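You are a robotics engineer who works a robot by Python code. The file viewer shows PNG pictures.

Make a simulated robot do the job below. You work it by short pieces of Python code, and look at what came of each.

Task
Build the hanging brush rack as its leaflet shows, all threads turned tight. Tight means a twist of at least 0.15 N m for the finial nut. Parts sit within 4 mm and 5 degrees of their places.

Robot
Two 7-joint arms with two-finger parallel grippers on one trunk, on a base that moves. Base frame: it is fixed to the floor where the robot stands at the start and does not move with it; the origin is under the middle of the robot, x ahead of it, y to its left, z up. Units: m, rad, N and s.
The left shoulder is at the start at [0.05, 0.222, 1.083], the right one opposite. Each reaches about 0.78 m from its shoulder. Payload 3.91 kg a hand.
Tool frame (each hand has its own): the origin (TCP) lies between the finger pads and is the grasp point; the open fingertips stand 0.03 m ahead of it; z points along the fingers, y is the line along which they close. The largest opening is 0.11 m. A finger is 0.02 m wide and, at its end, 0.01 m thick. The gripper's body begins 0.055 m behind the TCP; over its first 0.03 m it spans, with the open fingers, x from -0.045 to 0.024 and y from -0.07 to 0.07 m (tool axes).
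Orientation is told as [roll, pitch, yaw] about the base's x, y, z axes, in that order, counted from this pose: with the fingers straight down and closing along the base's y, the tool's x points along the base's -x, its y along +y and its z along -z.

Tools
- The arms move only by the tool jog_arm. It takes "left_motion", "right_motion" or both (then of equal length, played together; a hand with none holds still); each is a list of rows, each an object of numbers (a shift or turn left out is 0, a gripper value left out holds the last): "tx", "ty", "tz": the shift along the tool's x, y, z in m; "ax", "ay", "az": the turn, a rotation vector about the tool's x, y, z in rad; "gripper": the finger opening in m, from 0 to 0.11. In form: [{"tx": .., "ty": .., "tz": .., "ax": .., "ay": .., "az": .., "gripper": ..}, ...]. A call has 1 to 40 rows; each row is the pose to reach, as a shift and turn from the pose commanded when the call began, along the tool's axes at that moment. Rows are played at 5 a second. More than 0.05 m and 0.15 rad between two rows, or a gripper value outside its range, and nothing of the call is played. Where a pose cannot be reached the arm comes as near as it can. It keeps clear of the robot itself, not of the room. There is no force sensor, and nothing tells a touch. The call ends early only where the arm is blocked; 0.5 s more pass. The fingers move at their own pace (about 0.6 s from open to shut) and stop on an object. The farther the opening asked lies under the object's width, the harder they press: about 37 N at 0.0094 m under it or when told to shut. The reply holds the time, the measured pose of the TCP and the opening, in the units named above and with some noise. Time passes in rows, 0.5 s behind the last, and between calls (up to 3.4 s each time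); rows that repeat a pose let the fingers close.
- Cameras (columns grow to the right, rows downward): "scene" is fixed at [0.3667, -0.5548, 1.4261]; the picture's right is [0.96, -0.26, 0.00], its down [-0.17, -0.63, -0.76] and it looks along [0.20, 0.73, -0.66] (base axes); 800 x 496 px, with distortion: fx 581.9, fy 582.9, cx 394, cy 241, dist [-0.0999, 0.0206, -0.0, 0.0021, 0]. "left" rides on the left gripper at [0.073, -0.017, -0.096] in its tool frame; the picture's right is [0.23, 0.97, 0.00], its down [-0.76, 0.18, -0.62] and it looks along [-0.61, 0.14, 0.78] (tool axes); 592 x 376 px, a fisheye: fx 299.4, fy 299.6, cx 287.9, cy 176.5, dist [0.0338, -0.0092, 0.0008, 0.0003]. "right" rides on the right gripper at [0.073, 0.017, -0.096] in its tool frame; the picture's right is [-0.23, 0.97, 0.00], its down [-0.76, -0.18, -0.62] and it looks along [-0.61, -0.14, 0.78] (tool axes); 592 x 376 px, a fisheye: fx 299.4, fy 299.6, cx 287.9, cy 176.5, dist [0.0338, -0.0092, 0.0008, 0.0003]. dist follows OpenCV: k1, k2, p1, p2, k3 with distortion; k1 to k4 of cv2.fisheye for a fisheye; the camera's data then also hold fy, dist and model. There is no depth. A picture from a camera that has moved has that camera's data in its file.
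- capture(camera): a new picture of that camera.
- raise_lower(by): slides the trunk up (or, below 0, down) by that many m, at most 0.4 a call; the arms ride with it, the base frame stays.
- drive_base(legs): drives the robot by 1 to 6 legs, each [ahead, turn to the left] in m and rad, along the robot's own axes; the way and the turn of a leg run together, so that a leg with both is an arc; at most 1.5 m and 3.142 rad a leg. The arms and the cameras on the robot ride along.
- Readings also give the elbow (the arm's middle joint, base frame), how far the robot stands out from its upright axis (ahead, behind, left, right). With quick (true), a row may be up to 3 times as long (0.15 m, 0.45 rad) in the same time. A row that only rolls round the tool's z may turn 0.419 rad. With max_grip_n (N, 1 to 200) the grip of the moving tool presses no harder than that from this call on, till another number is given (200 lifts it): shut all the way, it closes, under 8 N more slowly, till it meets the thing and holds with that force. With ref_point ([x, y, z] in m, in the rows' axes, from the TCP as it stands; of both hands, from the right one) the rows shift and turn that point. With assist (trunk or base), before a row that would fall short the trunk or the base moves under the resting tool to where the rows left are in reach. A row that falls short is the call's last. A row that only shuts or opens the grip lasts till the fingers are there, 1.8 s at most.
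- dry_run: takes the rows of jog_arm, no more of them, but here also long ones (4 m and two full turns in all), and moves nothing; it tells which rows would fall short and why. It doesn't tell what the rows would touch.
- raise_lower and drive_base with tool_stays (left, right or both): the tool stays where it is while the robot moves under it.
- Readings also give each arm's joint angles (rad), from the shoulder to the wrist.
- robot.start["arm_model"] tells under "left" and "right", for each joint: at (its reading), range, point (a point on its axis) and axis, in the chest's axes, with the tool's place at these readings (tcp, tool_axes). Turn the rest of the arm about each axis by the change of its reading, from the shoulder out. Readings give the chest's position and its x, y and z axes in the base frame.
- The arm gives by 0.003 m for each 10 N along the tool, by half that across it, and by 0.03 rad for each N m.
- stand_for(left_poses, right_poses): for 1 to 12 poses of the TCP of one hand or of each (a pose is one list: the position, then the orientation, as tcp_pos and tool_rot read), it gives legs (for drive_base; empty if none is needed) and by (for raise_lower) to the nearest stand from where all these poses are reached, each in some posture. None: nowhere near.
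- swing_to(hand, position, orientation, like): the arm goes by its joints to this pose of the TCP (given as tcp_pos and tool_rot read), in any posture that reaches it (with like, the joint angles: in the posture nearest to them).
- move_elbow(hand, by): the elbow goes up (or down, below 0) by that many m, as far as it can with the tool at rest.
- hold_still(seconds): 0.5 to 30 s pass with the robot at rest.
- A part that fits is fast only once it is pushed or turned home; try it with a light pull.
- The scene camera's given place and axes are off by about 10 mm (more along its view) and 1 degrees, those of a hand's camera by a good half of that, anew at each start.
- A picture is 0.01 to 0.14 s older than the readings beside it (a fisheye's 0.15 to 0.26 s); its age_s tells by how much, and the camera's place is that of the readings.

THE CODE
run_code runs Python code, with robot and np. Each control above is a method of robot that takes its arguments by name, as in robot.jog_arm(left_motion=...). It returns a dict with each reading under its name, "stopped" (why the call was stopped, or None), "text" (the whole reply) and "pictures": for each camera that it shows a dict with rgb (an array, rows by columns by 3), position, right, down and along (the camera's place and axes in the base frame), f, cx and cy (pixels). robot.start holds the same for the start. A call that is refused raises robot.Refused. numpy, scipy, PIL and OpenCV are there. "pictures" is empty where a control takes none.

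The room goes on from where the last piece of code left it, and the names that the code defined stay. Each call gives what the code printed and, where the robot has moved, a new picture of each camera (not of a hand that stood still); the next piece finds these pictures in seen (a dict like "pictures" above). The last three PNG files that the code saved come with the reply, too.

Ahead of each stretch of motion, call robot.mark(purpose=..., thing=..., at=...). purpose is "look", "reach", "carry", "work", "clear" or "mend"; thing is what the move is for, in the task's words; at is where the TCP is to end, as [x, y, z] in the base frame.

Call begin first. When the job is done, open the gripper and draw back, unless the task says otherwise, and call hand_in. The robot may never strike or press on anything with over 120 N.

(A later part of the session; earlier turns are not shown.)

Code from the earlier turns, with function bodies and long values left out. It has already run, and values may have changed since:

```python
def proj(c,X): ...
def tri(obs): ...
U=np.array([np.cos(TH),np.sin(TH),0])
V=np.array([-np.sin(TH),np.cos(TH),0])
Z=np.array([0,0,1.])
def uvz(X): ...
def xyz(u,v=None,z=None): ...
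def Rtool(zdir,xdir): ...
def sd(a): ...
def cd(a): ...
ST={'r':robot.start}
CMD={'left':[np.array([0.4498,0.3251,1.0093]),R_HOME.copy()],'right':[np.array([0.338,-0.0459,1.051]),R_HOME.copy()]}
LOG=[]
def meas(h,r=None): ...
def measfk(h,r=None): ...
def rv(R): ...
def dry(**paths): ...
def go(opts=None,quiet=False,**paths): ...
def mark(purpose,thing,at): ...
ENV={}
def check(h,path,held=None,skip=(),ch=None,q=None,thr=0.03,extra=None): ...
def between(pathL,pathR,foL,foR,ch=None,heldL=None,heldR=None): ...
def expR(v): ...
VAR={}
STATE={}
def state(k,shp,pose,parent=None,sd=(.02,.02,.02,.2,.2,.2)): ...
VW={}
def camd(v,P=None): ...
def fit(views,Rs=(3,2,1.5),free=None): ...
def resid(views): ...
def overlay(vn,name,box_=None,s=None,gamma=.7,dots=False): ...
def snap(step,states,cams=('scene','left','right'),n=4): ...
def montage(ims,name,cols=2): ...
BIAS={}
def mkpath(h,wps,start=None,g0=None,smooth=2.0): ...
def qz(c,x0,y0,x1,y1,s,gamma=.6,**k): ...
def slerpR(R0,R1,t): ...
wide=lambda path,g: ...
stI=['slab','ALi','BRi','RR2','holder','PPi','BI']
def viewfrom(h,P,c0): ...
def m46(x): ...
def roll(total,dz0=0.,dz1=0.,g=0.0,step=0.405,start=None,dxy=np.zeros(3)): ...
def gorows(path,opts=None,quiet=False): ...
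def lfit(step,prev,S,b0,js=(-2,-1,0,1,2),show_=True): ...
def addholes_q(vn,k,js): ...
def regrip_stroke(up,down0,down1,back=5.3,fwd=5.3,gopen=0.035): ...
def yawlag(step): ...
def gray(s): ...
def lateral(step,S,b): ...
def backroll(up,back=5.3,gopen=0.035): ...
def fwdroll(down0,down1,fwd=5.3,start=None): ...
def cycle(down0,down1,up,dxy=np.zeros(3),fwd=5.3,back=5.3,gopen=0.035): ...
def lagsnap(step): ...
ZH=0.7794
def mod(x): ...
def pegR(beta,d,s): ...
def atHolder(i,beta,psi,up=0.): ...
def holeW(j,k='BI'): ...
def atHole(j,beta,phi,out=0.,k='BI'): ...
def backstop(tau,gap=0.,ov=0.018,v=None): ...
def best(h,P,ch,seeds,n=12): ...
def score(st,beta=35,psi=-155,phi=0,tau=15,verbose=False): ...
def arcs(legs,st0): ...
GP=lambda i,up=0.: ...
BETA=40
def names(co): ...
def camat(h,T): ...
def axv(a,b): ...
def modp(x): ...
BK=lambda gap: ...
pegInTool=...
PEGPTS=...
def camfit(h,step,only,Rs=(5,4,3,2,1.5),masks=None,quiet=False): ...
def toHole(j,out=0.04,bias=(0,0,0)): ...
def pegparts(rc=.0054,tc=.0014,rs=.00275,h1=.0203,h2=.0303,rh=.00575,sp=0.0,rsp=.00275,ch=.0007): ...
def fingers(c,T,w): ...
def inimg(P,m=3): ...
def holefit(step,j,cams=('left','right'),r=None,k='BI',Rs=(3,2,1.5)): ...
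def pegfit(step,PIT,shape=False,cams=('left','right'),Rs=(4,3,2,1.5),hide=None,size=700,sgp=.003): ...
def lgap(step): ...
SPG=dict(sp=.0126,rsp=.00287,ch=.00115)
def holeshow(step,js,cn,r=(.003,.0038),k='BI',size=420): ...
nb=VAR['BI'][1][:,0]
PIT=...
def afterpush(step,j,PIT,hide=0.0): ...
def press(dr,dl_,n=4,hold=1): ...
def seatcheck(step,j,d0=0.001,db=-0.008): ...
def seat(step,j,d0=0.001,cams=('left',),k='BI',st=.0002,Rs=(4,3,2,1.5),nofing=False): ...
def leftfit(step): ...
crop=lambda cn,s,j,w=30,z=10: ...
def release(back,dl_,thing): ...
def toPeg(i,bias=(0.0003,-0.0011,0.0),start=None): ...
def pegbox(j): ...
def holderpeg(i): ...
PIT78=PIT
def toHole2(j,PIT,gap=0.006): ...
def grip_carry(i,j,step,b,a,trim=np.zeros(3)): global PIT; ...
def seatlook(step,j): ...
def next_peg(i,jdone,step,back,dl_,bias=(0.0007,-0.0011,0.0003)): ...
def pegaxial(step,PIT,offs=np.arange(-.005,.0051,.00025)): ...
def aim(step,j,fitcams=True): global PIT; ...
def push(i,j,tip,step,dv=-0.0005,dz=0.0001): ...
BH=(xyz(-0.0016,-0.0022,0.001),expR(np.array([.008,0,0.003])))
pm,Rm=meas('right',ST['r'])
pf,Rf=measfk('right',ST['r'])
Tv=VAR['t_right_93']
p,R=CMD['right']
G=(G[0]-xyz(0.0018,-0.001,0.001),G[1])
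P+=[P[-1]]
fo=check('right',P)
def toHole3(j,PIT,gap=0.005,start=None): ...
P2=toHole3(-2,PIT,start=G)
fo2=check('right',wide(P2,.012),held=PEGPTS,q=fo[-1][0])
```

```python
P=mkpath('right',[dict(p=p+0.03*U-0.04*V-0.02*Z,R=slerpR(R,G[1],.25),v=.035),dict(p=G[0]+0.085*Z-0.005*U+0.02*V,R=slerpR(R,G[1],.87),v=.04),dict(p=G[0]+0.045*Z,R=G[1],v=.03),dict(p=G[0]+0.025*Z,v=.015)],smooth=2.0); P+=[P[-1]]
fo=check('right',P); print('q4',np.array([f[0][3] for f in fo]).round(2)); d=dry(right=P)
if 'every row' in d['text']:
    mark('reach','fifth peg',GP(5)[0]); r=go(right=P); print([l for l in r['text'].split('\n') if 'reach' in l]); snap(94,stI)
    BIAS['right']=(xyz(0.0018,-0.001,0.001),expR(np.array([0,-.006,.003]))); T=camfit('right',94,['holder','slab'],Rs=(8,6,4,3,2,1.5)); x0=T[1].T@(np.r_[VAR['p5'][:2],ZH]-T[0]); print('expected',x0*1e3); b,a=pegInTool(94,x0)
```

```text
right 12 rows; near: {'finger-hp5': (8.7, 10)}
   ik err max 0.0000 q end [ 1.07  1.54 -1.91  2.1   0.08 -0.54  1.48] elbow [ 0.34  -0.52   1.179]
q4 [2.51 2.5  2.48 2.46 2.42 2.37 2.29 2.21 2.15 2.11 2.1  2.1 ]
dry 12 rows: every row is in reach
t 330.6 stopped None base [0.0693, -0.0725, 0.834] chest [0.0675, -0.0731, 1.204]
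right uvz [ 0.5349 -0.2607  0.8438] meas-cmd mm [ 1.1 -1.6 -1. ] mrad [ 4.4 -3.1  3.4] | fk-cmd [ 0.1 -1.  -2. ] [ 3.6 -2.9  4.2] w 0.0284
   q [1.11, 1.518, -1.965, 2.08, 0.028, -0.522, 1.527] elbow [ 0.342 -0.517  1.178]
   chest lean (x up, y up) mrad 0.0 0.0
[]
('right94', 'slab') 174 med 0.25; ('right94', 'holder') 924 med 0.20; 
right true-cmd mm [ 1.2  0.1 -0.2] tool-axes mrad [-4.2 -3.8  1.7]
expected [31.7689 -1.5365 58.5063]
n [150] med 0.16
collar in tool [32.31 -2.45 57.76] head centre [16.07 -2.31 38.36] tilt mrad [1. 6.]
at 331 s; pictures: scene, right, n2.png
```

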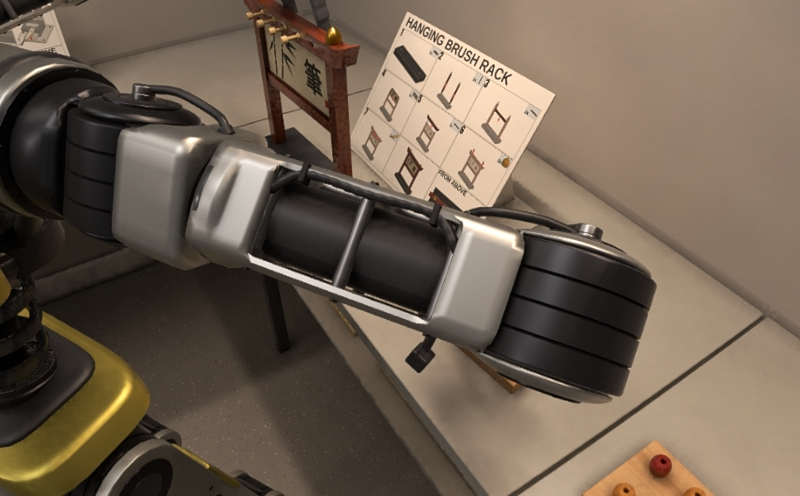

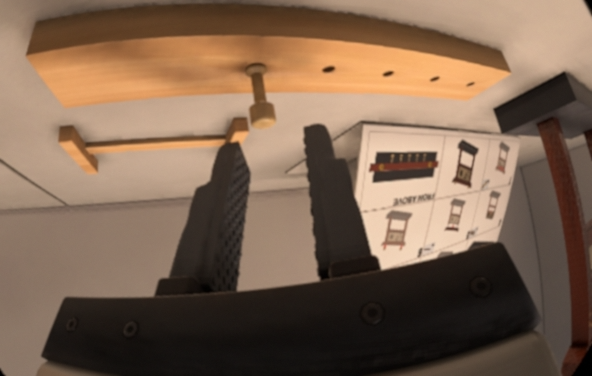

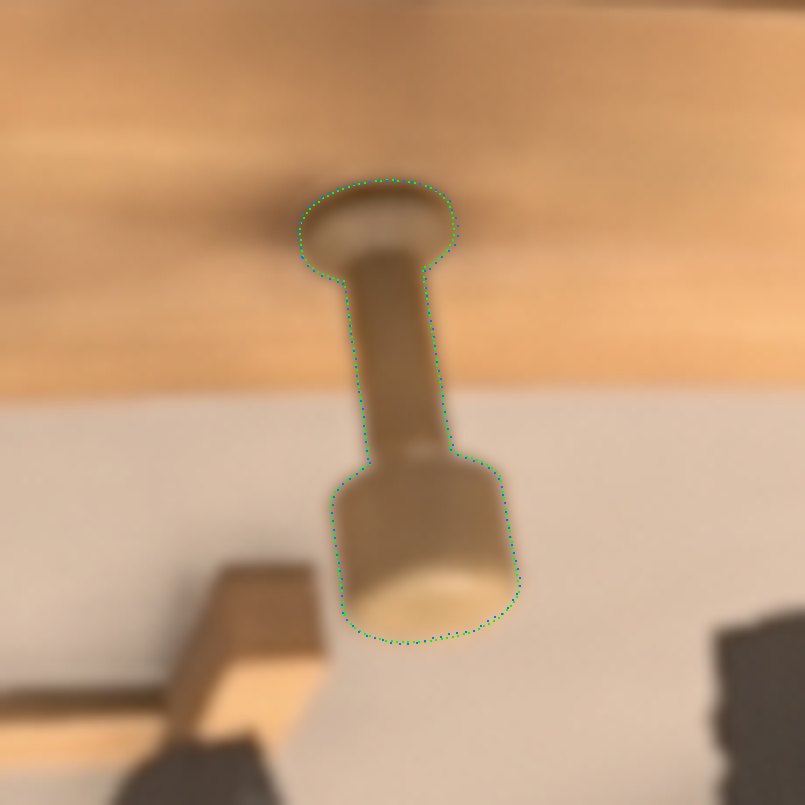

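```python
p,R=CMD['right']; tgt=p+T[1]@np.array([0.0153,-0.0023,0.0168])
P=mkpath('right',[dict(p=tgt,v=.012)]); r=go(right=P+[P[-1]]); snap(95,stI)
T=camfit('right',95,['holder','slab']); x0=T[1].T@(np.r_[VAR['p5'][:2],ZH]-T[0]); print('expected',x0*1e3); b,a=pegInTool(95,x0)
```

```text
t 331.7 stopped None base [0.0693, -0.0725, 0.834] chest [0.0676, -0.0731, 1.204]
right uvz [ 0.5362 -0.2615  0.8211] meas-cmd mm [ 2.  -0.1 -1. ] mrad [ 3.4 -1.3  4.4] | fk-cmd [ 0.9 -0.5 -1.3] [ 4.  -3.3  3.5] w 0.0284
   q [1.054, 1.464, -1.969, 2.014, -0.094, -0.51, 1.653] elbow [ 0.353 -0.51   1.175]
   chest lean (x up, y up) mrad -0.1 0.1
('right95', 'slab') 150 med 0.22; ('right95', 'holder') 989 med 0.18; 
right true-cmd mm [1.6 0.6 2. ] tool-axes mrad [-3.7 -3.   1.7]
expected [18.3702  0.5719 42.9978]
n [159] med 0.10
collar in tool [19.31 -0.36 41.17] head centre [ 3.15 -0.28 21.71] tilt mrad [5. 3.]
at 332 s; pictures: scene, right, n2.png
```

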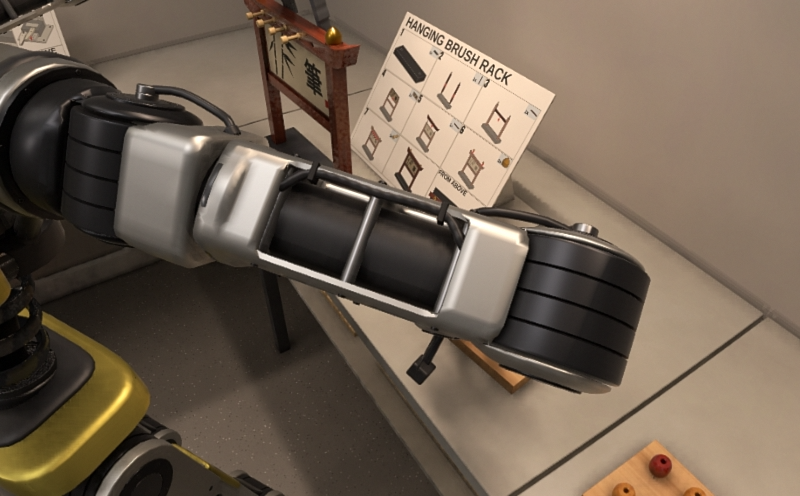

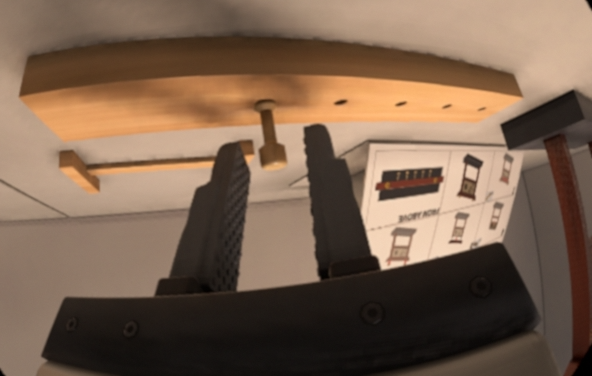

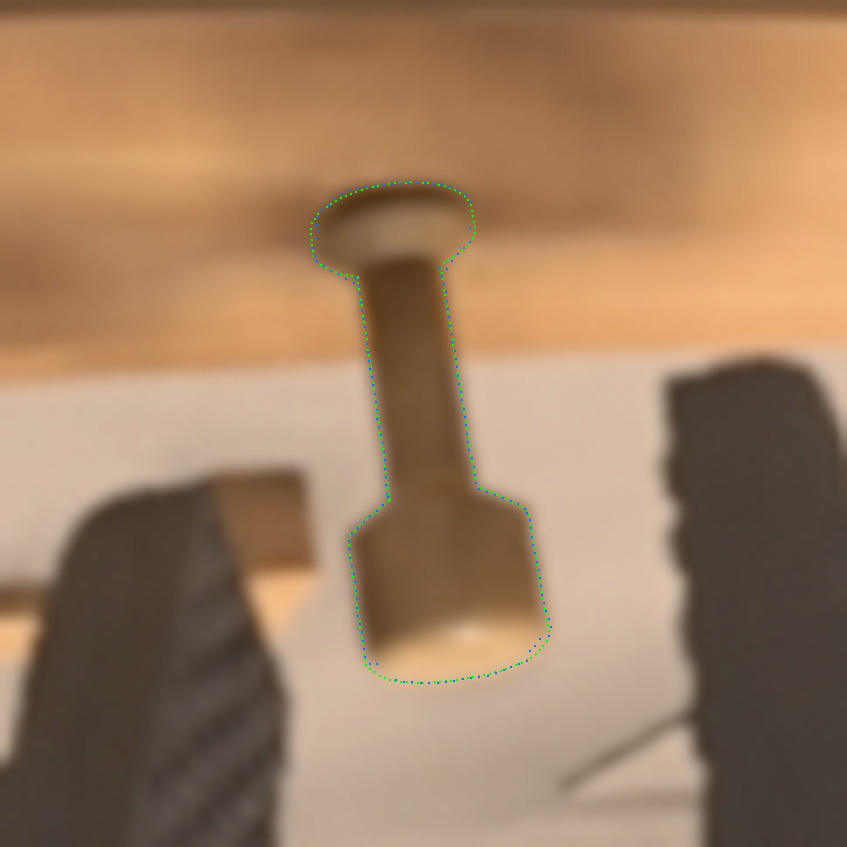

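```python
p,R=CMD['right']; r=go(dict(max_grip_n=30),right=[(p,R,0.0),(p,R,0.0)],quiet=True); print('width',r['right_width']); snap(96,stI)
T=camfit('right',96,['holder','slab']); x1=T[1].T@(np.r_[VAR['p5'][:2],ZH]-T[0]); print('closed, by holder',x1*1e3)
PIT=(x1*[1,0,1]+np.array([0.0009,-0.0001,-0.0018]),PIT78[1]); ENV.pop('hp5',None)
BH=(xyz(-0.0005,-0.0006,0.0003),expR(np.array([.004,-.002,0.003])))
P=toHole3(-2,PIT,0.005); fo=check('right',wide(P,0.012),held=PEGPTS); print('q4',np.array([f[0][3] for f in fo]).round(2)); d=dry(right=P)
if 0.0095<r['right_width']<0.012 and 'every row' in d['text']:
    mark('carry','fifth peg',atHole(-2,BETA,0,0)[0]); r=go(right=P); print([l for l in r['text'].split('\n') if 'reach' in l]); snap(97,stI); tip=aim(97,-2)
```

```text
width 0.0107
('right96', 'slab') 148 med 0.20; ('right96', 'holder') 990 med 0.20; 
right true-cmd mm [ 2.2  0.3 -1.2] tool-axes mrad [-3.4 -2.7  0.7]
closed, by holder [16.5158  1.1441 40.2711]
right 24 rows; near: {'finger-holder': (16.8, 0), 'held-table': (8.1, 0), 'held-holder': (-8.1, 0), 'held-postR': (25.4, 16), 'held-beamI': (2.1, 22), 'held-panelI': (14.4, 22), 'finger-in-1': (25.1, 22), 'finger-beamI': (28.7, 22)}
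   ik err max 0.0000 q end [ 1.45  0.4  -1.92  2.08 -0.32 -1.53  0.27] elbow [ 0.476 -0.228  1.163]
q4 [2.03 2.05 2.07 2.12 2.19 2.28 2.34 2.38 2.39 2.38 2.37 2.37 2.35 2.33 2.3  2.27 2.23 2.2  2.16 2.13 2.1  2.09 2.08 2.08]
dry 24 rows: every row is in reach
t 337.8 stopped None base [0.0693, -0.0725, 0.834] chest [0.0694, -0.0735, 1.2064]
right uvz [0.4721 0.1218 1.0784] meas-cmd mm [-0.4 -1.5  1.3] mrad [ 5.6 -2.1  2.4] | fk-cmd [-0.2 -2.8  2.6] [ 6.9 -1.6  1.7] w 0.0107
   q [1.665, 0.302, -2.14, 2.091, -0.197, -1.6, 0.508] elbow [ 0.474 -0.197  1.222]
   chest lean (x up, y up) mrad 0.0 0.1
[]
('left97', 'ALi') 154 med 0.22; ('left97', 'BI') 976 med 0.32; 
left true-cmd mm [ 0.7 -0.6 -0.5] tool-axes mrad [-3.1 -0.7  2.1]
('right97', 'ALi') 287 med 0.21; ('right97', 'BRi') 31 med 0.14; ('right97', 'RR2') 241 med 0.26; ('right97', 'BI') 94 med 0.49; 
right true-cmd mm [-2.2 -1.2  1.4] tool-axes mrad [ 7.8 -4.1  4.2]
left finger gaps [1.54, 1.05]
axial shift 0.00 mm
n [7, 95] med 0.21
collar [0.5113 0.1338 1.0791] vs tool guess [0.27 0.56 0.07] axis [999.  47.   9.] []
tip - hole [-6.48  0.71  1.2 ]
in tool [17.1596 -0.1654 39.0376]
at 338 s; pictures: scene, right, n1.png
```

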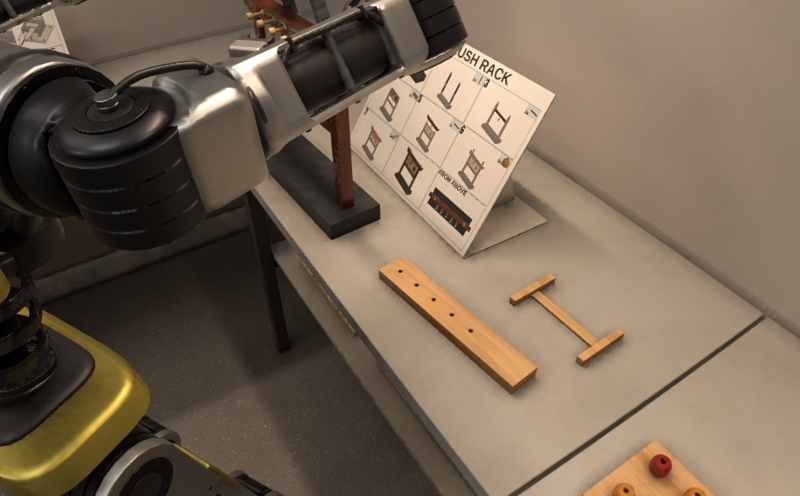

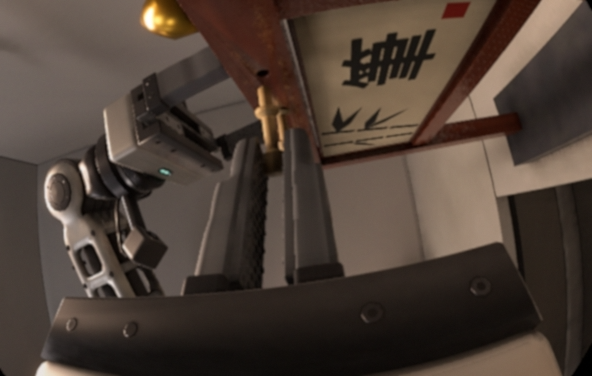

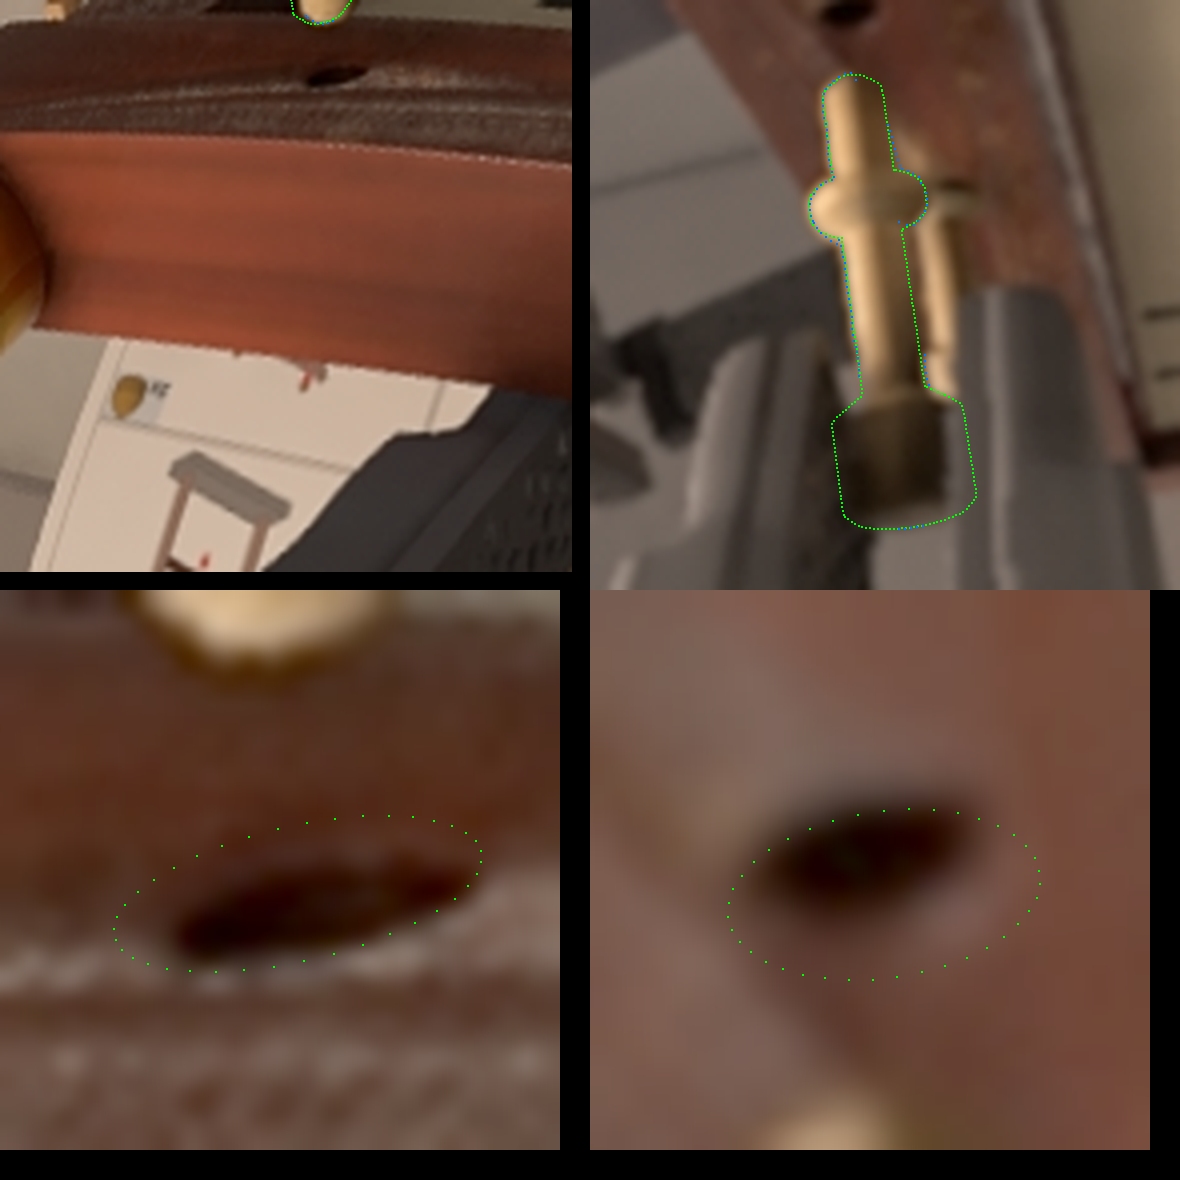

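```python
cl,cr=camd('left97'),camd('right97'); H=holeW(-2)
Ht,res_=tri([(cl,proj(cl,H)[0]+[1.45,0.6]),(cr,proj(cr,H)[0]+[-0.6,-1.4])]); print((uvz(Ht-H)*1e3).round(2),res_,'tip-hole',(uvz(tip-Ht)*1e3).round(2))
e=uvz(Ht-H)
if np.abs(uvz(tip-Ht)[1:]).max()<0.002:
    OVER=0.0098; LB=0.0033
    push(5,-2,tip-e[0]*U,98,dv=e[1],dz=e[2])
```

```text
[ 0.65  0.24 -0.06] [array([-0.7,  0.8]), array([0.7, 0.5])] tip-hole [-7.12  0.47  1.27]
dry 10 rows: every row is in reach
t 339.9 stopped None base [0.0693, -0.0725, 0.834] chest [0.0691, -0.0736, 1.2064]
right uvz [0.4933 0.1227 1.0786] meas-cmd mm [-8.7 -0.1  2.5] mrad [ 7.4 -5.8 20.4] | fk-cmd [-9.2 -1.6  1.9] [ 8.9 -3.9 22.4] w 0.0107
   q [1.67, 0.349, -2.152, 2.051, -0.234, -1.503, 0.525] elbow [ 0.475 -0.215  1.223]
left uvz [0.5644 0.2192 1.1065] meas-cmd mm [ 3.7 -1.6  1.6] mrad [  0.1 -14.9   3.8] | fk-cmd [ 3.7 -2.4  1.6] [  0.7 -15.3   4.5] w 0.1098
   q [1.585, 0.079, -1.21, 0.829, 1.276, -1.616, 0.243] elbow [0.246 0.268 1.218]
   chest lean (x up, y up) mrad 0.3 -0.1
('left98', 'BI') 998 med 0.32; 
left true-cmd mm [ 3.4 -1.4 -0.2] tool-axes mrad [ -4.4 -15.6   4.7]
left finger gaps [1.01, 0.84]
('left',) n [52] collar stands off 0.28 mm lat [0.52 0.  ] tilt [1. 0.]
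at 340 s; pictures: scene, right, n1.png
```

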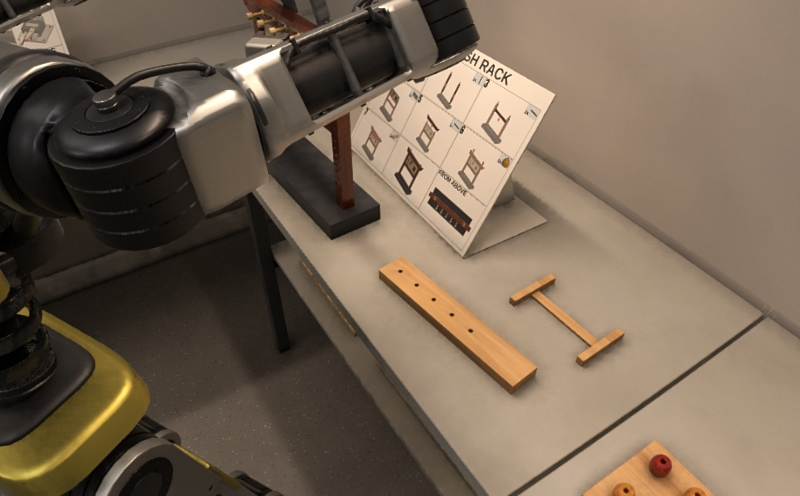

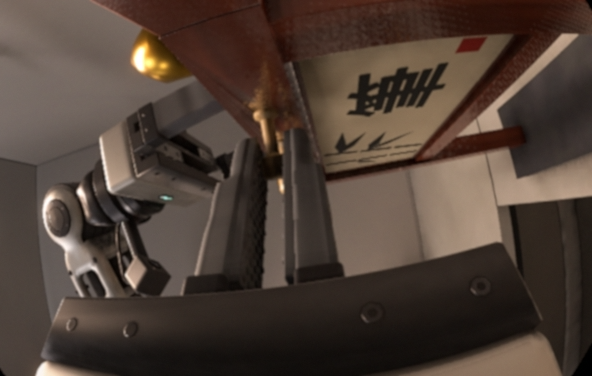

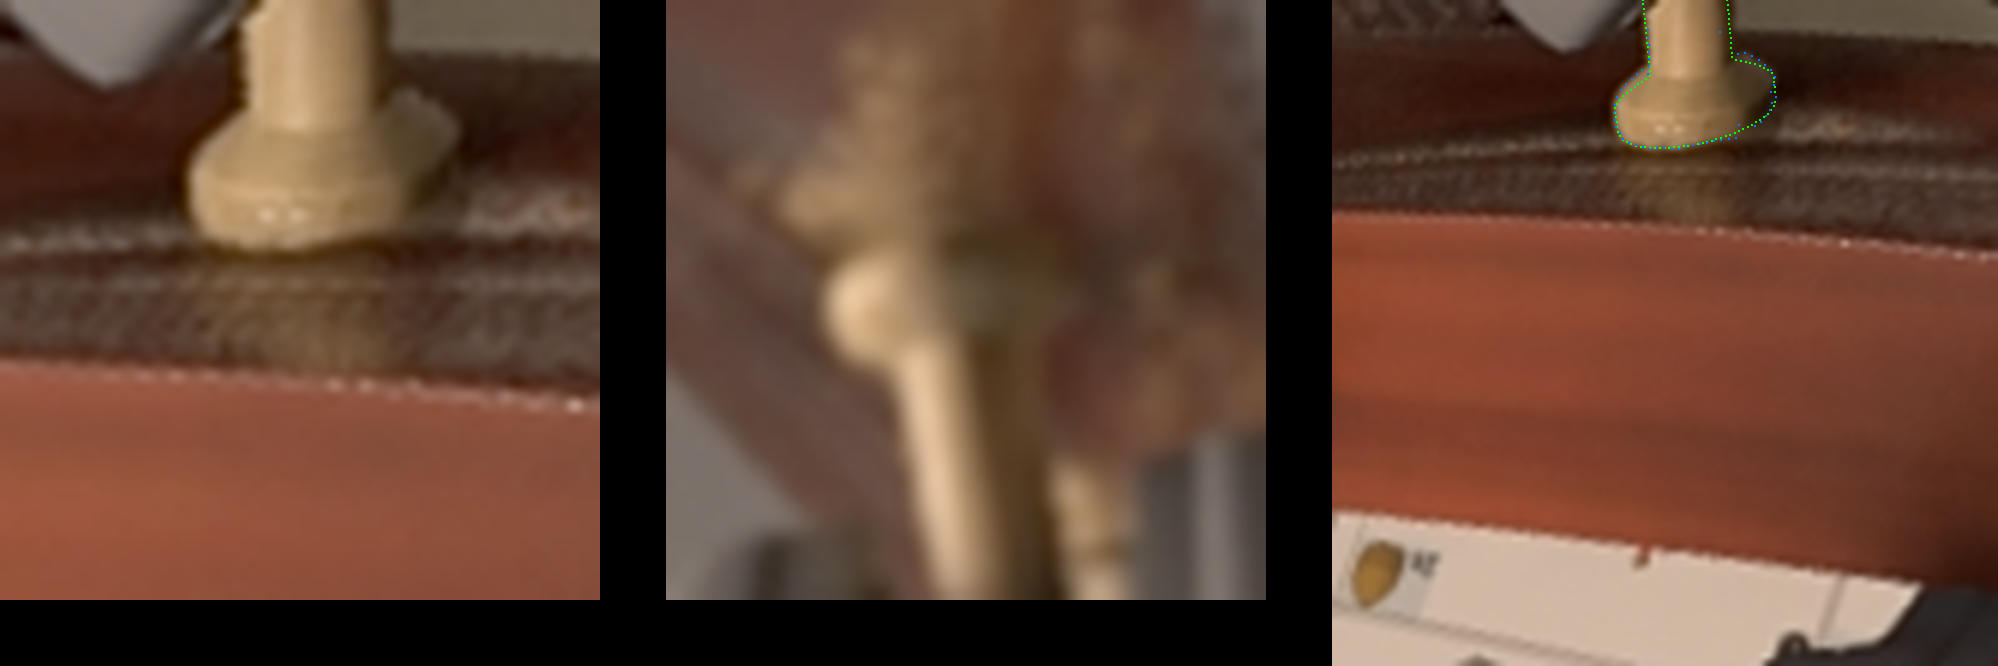

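```python
ENV['in-2']=pegbox(-2)
p,R=CMD['right']; pl_,Rl_=CMD['left']; back=OVER
pr=[(p-back*t*nb,R,0.0) for t in (.5,1)]+[(p-back*nb,R,0.04),(p-(back+.002)*nb,R,0.04)]
Rend=slerpR(R,GP(3)[1],.35)
pr+=mkpath('right',[dict(p=pr[-1][0]-0.04*U,v=.018),dict(p=xyz(0.415,0.05,1.01),R=Rend,v=.02)],start=pr[-1][:2],g0=0.04)
pL=[(pl_+LB*t*nb,Rl_,0.11) for t in (.5,1)]+[(pl_+(LB+.002)*nb,Rl_,0.11),(pl_+(LB+.004)*nb+0.004*Z,Rl_,0.11)]
RLend=Rtool((sd(42)*cd(-5),sd(42)*sd(-5),-cd(42)),(-1,0,0))
pL+=mkpath('left',[dict(p=pL[-1][0]+0.045*Z-0.004*U,v=.016),dict(p=xyz(0.50,0.245,1.19),R=slerpR(Rl_,RLend,.4),v=.025),dict(p=xyz(0.41,0.29,1.19),R=RLend,v=.028)],start=pL[-1][:2],g0=0.11)
foL=check('left',pL[3:]); foR=check('right',pr[3:]); between(pL[3:],pr[3:],foL,foR); print('q4',np.array([f[0][3] for f in foR]).round(2)); print(np.array([uvz(x_[0]) for x_ in pL]).round(3)); d=dry(left=pL,right=pr)
cc=viewfrom('left',pL[-1][:2],VW['left98']); print([proj(cc,holeW(j)-0.03*U)[0].round(0).tolist() for j in range(-2,3)],proj(cc,xyz(.544,.2235,.79)))
```

```text
left 13 rows; near: {'finger-panelI': (22.4, 0), 'finger-beamI': (5.4, 0)}
   ik err max 0.0000 q end [ 1.48  0.91 -1.02  1.92  1.38 -1.37  0.53] elbow [0.054 0.417 1.199]
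right 11 rows; near: {'finger-panelI': (20.7, 0), 'finger-beamI': (12.0, 0), 'finger-in-1': (25.9, 0), 'finger-in-2': (11.9, 0)}
   ik err max 0.0000 q end [ 1.18  0.37 -1.87  2.26 -0.24 -1.94  0.7 ] elbow [ 0.458 -0.23   1.094]
between arms min 0.041 at row 0
q4 [2.04 2.05 2.07 2.1  2.13 2.16 2.18 2.21 2.24 2.25 2.26]
[[0.562 0.221 1.105]
 [0.564 0.221 1.105]
 [0.566 0.221 1.105]
 [0.568 0.221 1.109]
 [0.568 0.221 1.113]
 [0.567 0.221 1.124]
 [0.565 0.221 1.139]
 [0.559 0.223 1.153]
 [0.544 0.228 1.165]
 [0.524 0.236 1.176]
 [0.504 0.244 1.186]
 [0.481 0.254 1.19 ]
 [0.457 0.266 1.19 ]
 [0.433 0.278 1.19 ]
 [0.416 0.287 1.19 ]
 [0.41  0.29  1.19 ]]
dry 16 rows: every row is in reach
[[119.0, 11.0], [166.0, 19.0], [218.0, 30.0], [273.0, 44.0], [327.0, 60.0]] [[290.0751 -96.2098]]
at 340 s; pictures: scene
```

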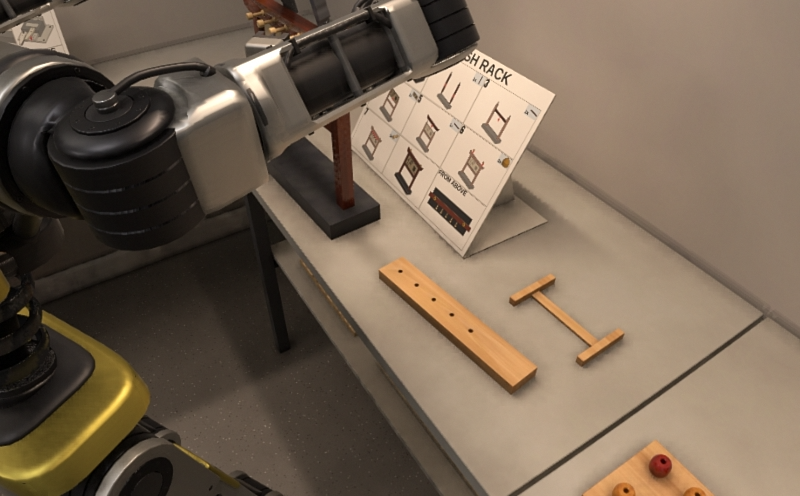

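```python
pr=pr[:4]; Rend=slerpR(R,GP(3)[1],.42)
pr+=mkpath('right',[dict(p=pr[-1][0]-0.04*U,v=.018),dict(p=xyz(0.42,0.03,0.98),R=Rend,v=.02)],start=pr[-1][:2],g0=0.04)
pL=pL[:4]
pL+=mkpath('left',[dict(p=pL[-1][0]+0.045*Z-0.004*U,v=.016),dict(p=xyz(0.50,0.235,1.18),v=.025),dict(p=xyz(0.41,0.26,1.18),v=.028)],start=pL[-1][:2],g0=0.11); pL+=[pL[-1]]
foL=check('left',pL[3:]); foR=check('right',pr[3:]); between(pL[3:],pr[3:],foL,foR); print('q4',np.array([f[0][3] for f in foR]).round(2),'q6',np.array([f[0][5] for f in foR]).round(2),np.array([f[0][5] for f in foL]).round(2)); d=dry(left=pL,right=pr)
if 'every row' in d['text']:
    mark('clear','hanging brush rack',pr[-1][0]); r=go(left=pL,right=pr); print([l for l in r['text'].split('\n') if 'reach' in l]); vs=snap(99,stI)
    qz(camd('left99'),0,0,592,300,3,.7).save('n1.png'); qz(camd('right99'),0,0,592,300,3,.8).save('n2.png')
```

```text
left 14 rows; near: {'finger-panelI': (22.4, 0), 'finger-beamI': (5.4, 0)}
   ik err max 0.0000 q end [ 1.7   0.61 -1.23  1.59  1.59 -1.79  0.51] elbow [0.134 0.381 1.247]
right 13 rows; near: {'finger-panelI': (20.7, 0), 'finger-beamI': (12.0, 0), 'finger-in-1': (25.9, 0), 'finger-in-2': (11.9, 0)}
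   ik err max 0.0000 q end [ 1.08  0.45 -1.85  2.26 -0.28 -1.89  0.79] elbow [ 0.451 -0.257  1.072]
between arms min 0.041 at row 0
q4 [2.04 2.05 2.07 2.1  2.12 2.15 2.17 2.19 2.2  2.22 2.24 2.25 2.26] q6 [-1.53 -1.54 -1.58 -1.63 -1.69 -1.74 -1.79 -1.82 -1.85 -1.87 -1.89 -1.89 -1.89] [-1.62 -1.62 -1.64 -1.66 -1.68 -1.71 -1.75 -1.78 -1.8  -1.81 -1.82 -1.81 -1.81 -1.79]
dry 17 rows: every row is in reach
t 343.7 stopped None base [0.0693, -0.0725, 0.834] chest [0.0694, -0.0734, 1.2068]
left uvz [0.4088 0.2579 1.1809] meas-cmd mm [-1.2 -2.1  0.9] mrad [-1.  -2.9 -1.4] | fk-cmd [-0.7 -3.   1.4] [ 0.  -2.  -0.6] w 0.1098
   q [1.726, 0.618, -1.255, 1.6, 1.604, -1.777, 0.525] elbow [0.131 0.382 1.253]
right uvz [0.4197 0.0292 0.9787] meas-cmd mm [-0.3 -0.8 -1.3] mrad [ 8.  -7.9  3.1] | fk-cmd [-1.  -1.9 -0.1] [ 7.8 -6.   3.5] w 0.0394
   q [1.232, 0.403, -1.995, 2.265, -0.185, -1.927, 0.955] elbow [ 0.462 -0.234  1.107]
   chest lean (x up, y up) mrad 0.0 0.0
[]
at 344 s; pictures: scene, right, left, n1.png, n2.png
```

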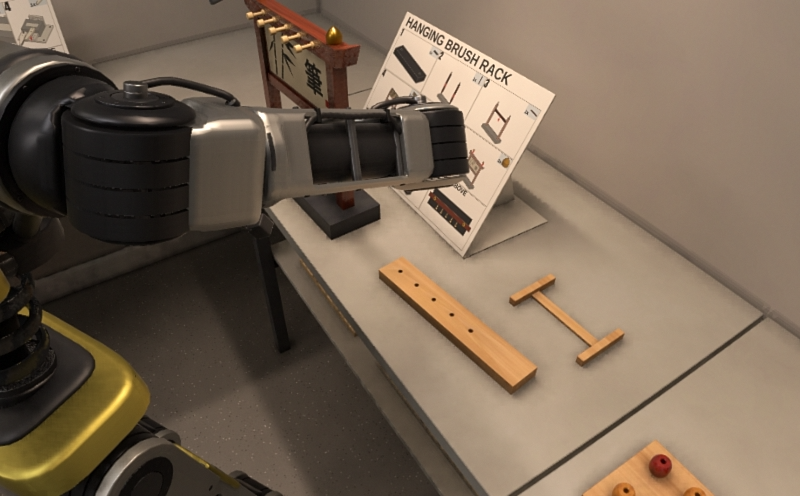

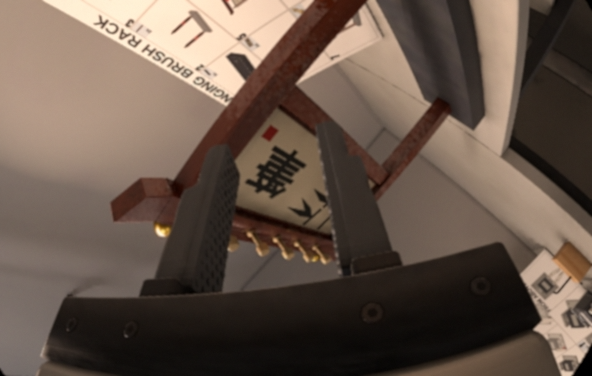

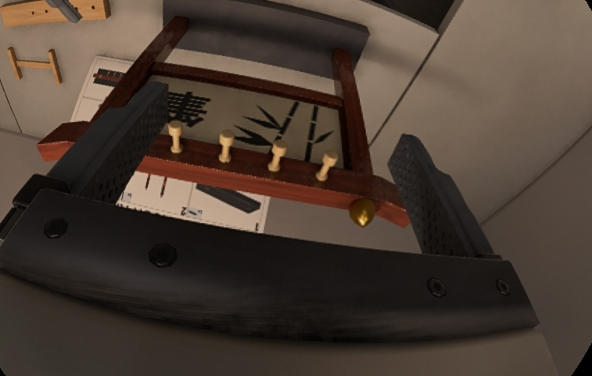

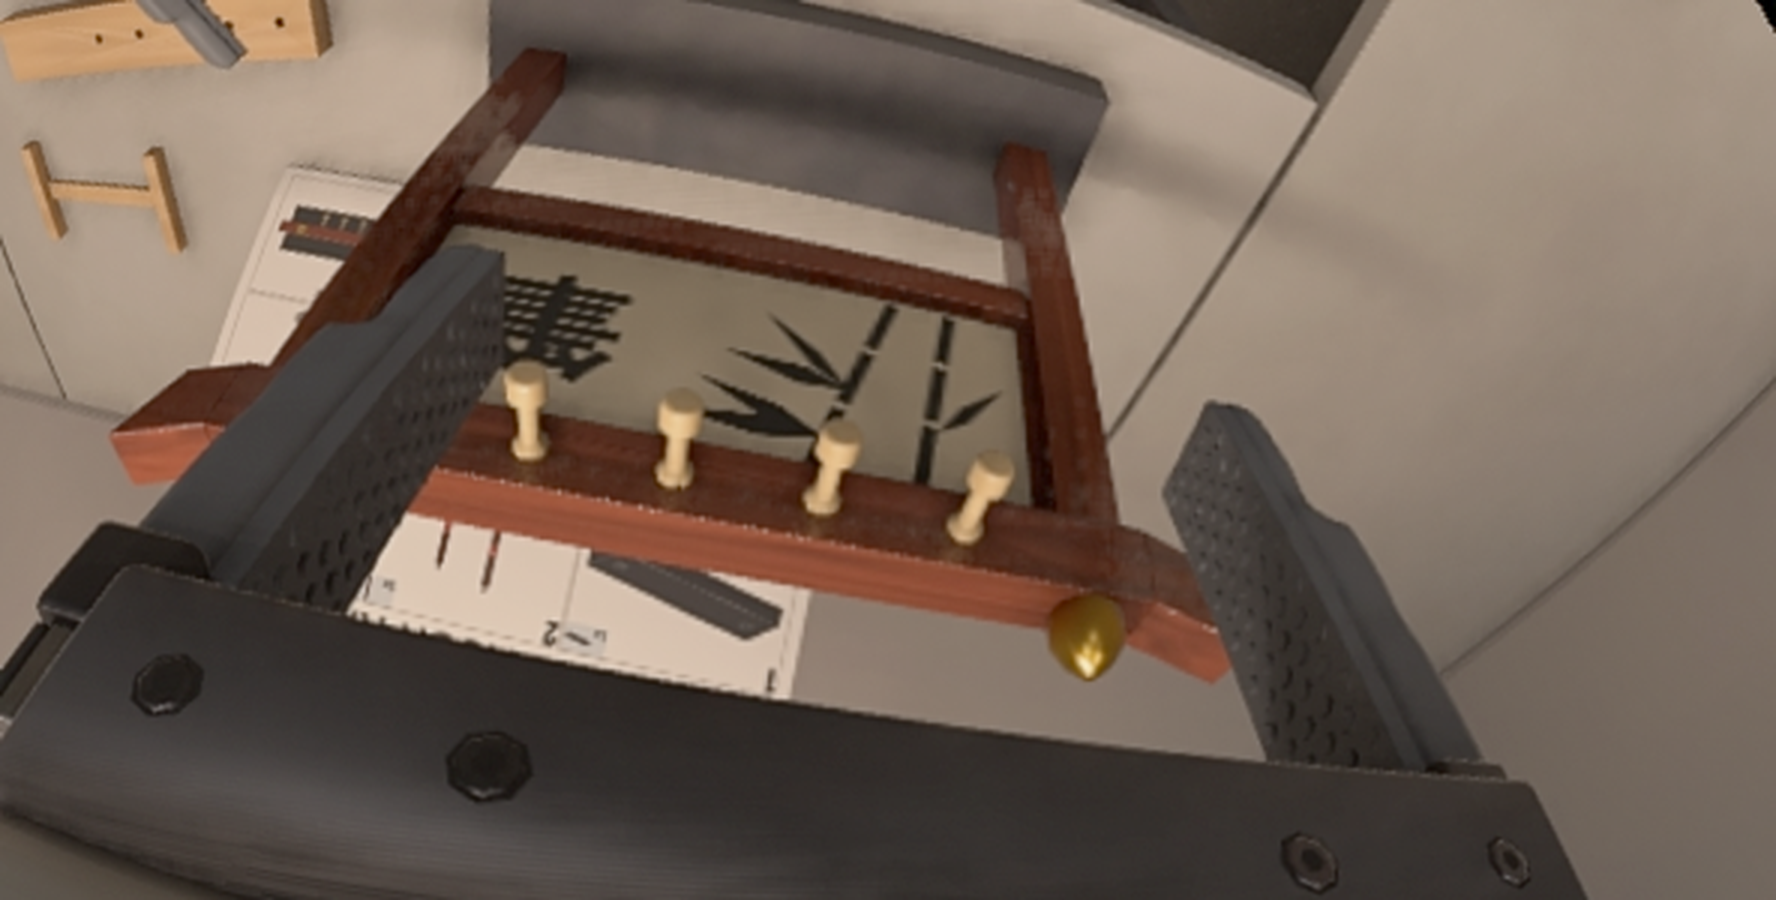

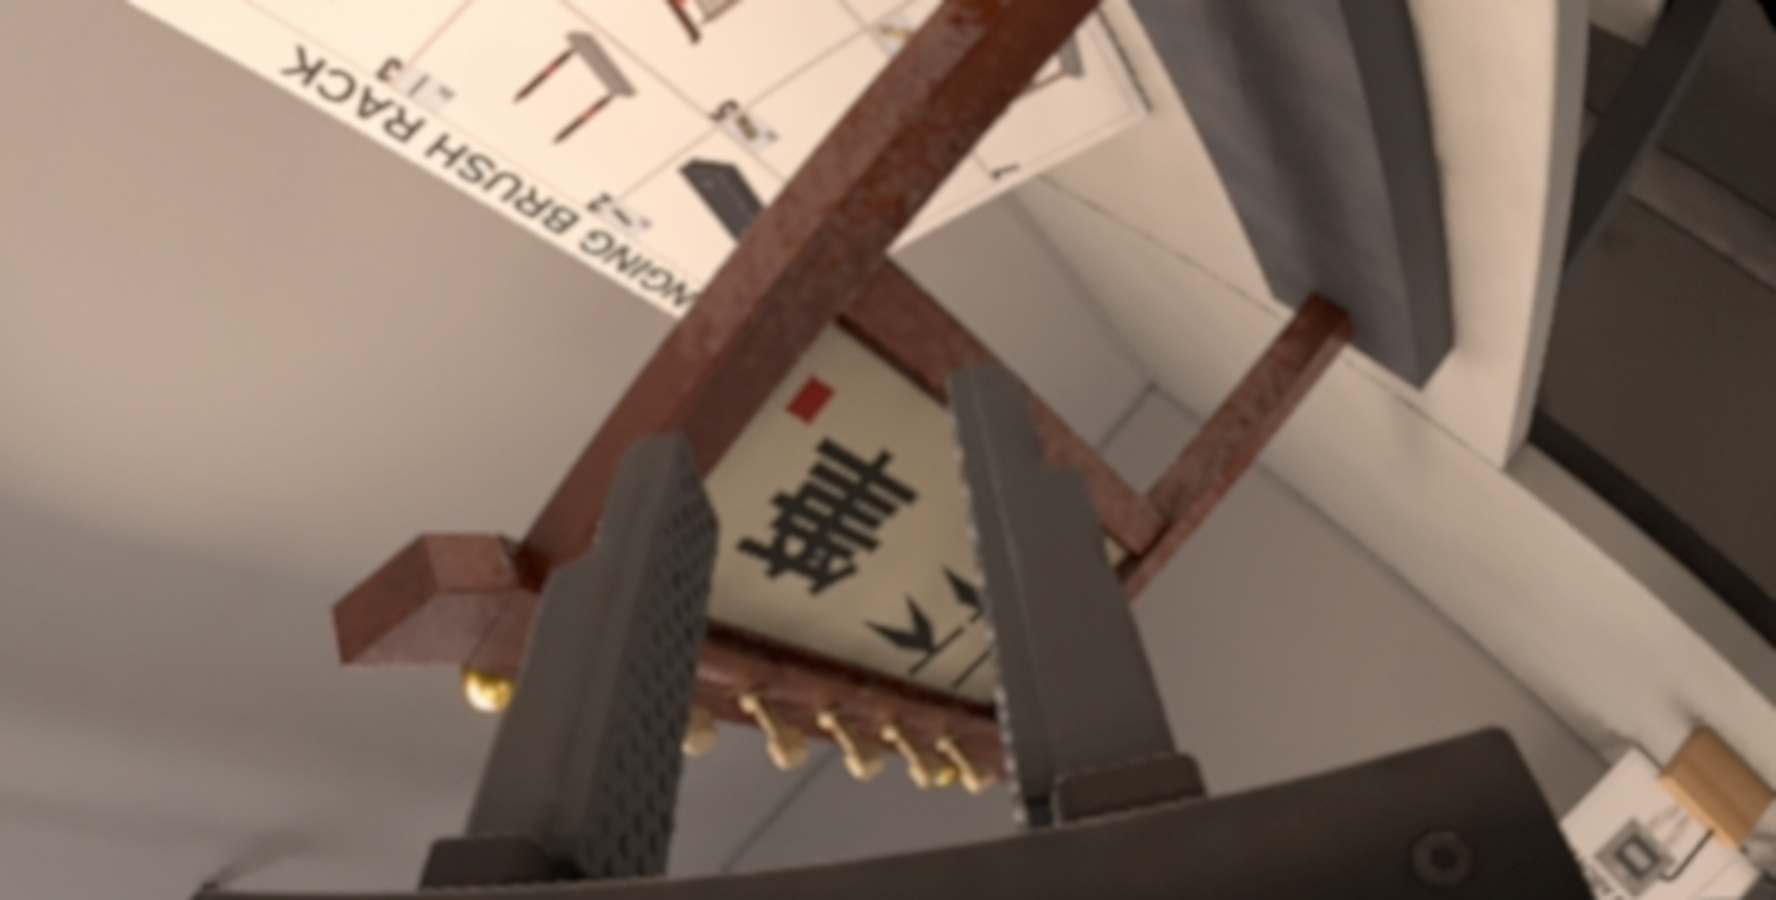

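```python
for k,kind in (('slab',STATE['slab'][0]),('BI','beam'),('ALi',STATE['ALi'][0]),('BRi',STATE['BRi'][0]),('RR2',STATE['RR2'][0])):
    state(k+'_F',kind,VAR[k],sd=(.003,.003,.002,.01,.01,.01))
stF=['slab_F','ALi_F','BRi_F','RR2_F','holder','PPi','BI_F']
def hullmask(c,T,w,h):
    return [[tuple(p) for p in H_.points[H_.vertices]] for H_ in fingers(c,T,w)]
for cn in ('scene','left','right'):
    vn=f'{cn}99'; VW[vn]['states']=stF; VW[vn]['only']=['slab_F','ALi_F','BRi_F','RR2_F','holder','BI_F']
VW['scene99']['masks']=[[(0,60),(250,95),(470,85),(475,195),(265,215),(0,260)]]
free=lambda k:k.endswith('_F') or k in('t_left_99','t_right_99')
fit(vs,(4,3,2,1.5),free=free); resid(vs)
S_=VAR['slab_F']
for k in ('slab','ALi','BRi','RR2','BI'):
    A_=VAR[k+'_F']; print(k,'moved mm',(uvz(A_[0]-VAR[k][0])*1e3).round(1),'| in slab frame mm',(S_[1].T@(A_[0]-S_[0])*1e3).round(1),'turn mrad',(uvz(rv(A_[1]@VAR[k][1].T))*1e3).round(1))
overlay('left99','n1.png',(0,0,450,250),4); 
c=camd('scene99'); montage([qz(c,235,0,375,110,6,.7),qz(camd('scene72'),380,135,440,205,9,.9)],'n2.png')
qz(camd('right75'),350,125,450,200,12,1.2).rotate(180).save('n3.png')
```

```text
('scene99', 'slab_F') 38 med 0.04; ('scene99', 'ALi_F') 67 med 0.11; ('scene99', 'BRi_F') 14 med 0.11; ('scene99', 'holder') 403 med 0.55; ('scene99', 'BI_F') 204 med 0.21; ('left99', 'slab_F') 278 med 0.10; ('left99', 'ALi_F') 190 med 0.14; ('left99', 'BRi_F') 165 med 0.08; ('left99', 'RR2_F') 255 med 0.20; ('left99', 'holder') 79 med 0.11; ('left99', 'BI_F') 462 med 0.24; ('right99', 'slab_F') 315 med 0.09; ('right99', 'ALi_F') 145 med 0.23; ('right99', 'BRi_F') 352 med 0.33; ('right99', 'RR2_F') 25 med 0.17; ('right99', 'BI_F') 237 med 0.34; 
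slab moved mm [ 0.1  0.3 -0.6] | in slab frame mm [0. 0. 0.] turn mrad [-3.3 -1.4 -0.3]
ALi moved mm [-0.5 -0.9 -0.5] | in slab frame mm [ -0.6 134.3   1.3] turn mrad [-2.8  4.7 -7. ]
BRi moved mm [ 0.8 -0.5 -0.3] | in slab frame mm [   0.8 -135.4   -0. ] turn mrad [-5.3  0.2 -1.1]
RR2 moved mm [-0.3 -0.4  0.2] | in slab frame mm [  0.4  -0.1 150.5] turn mrad [0.2 9.2 4.7]
BI moved mm [ 1.  -0.3 -0.3] | in slab frame mm [  0.4  -0.8 285.2] turn mrad [-0.1 -5.1  2.5]
at 344 s; pictures: n1.png, n2.png, n3.png
```

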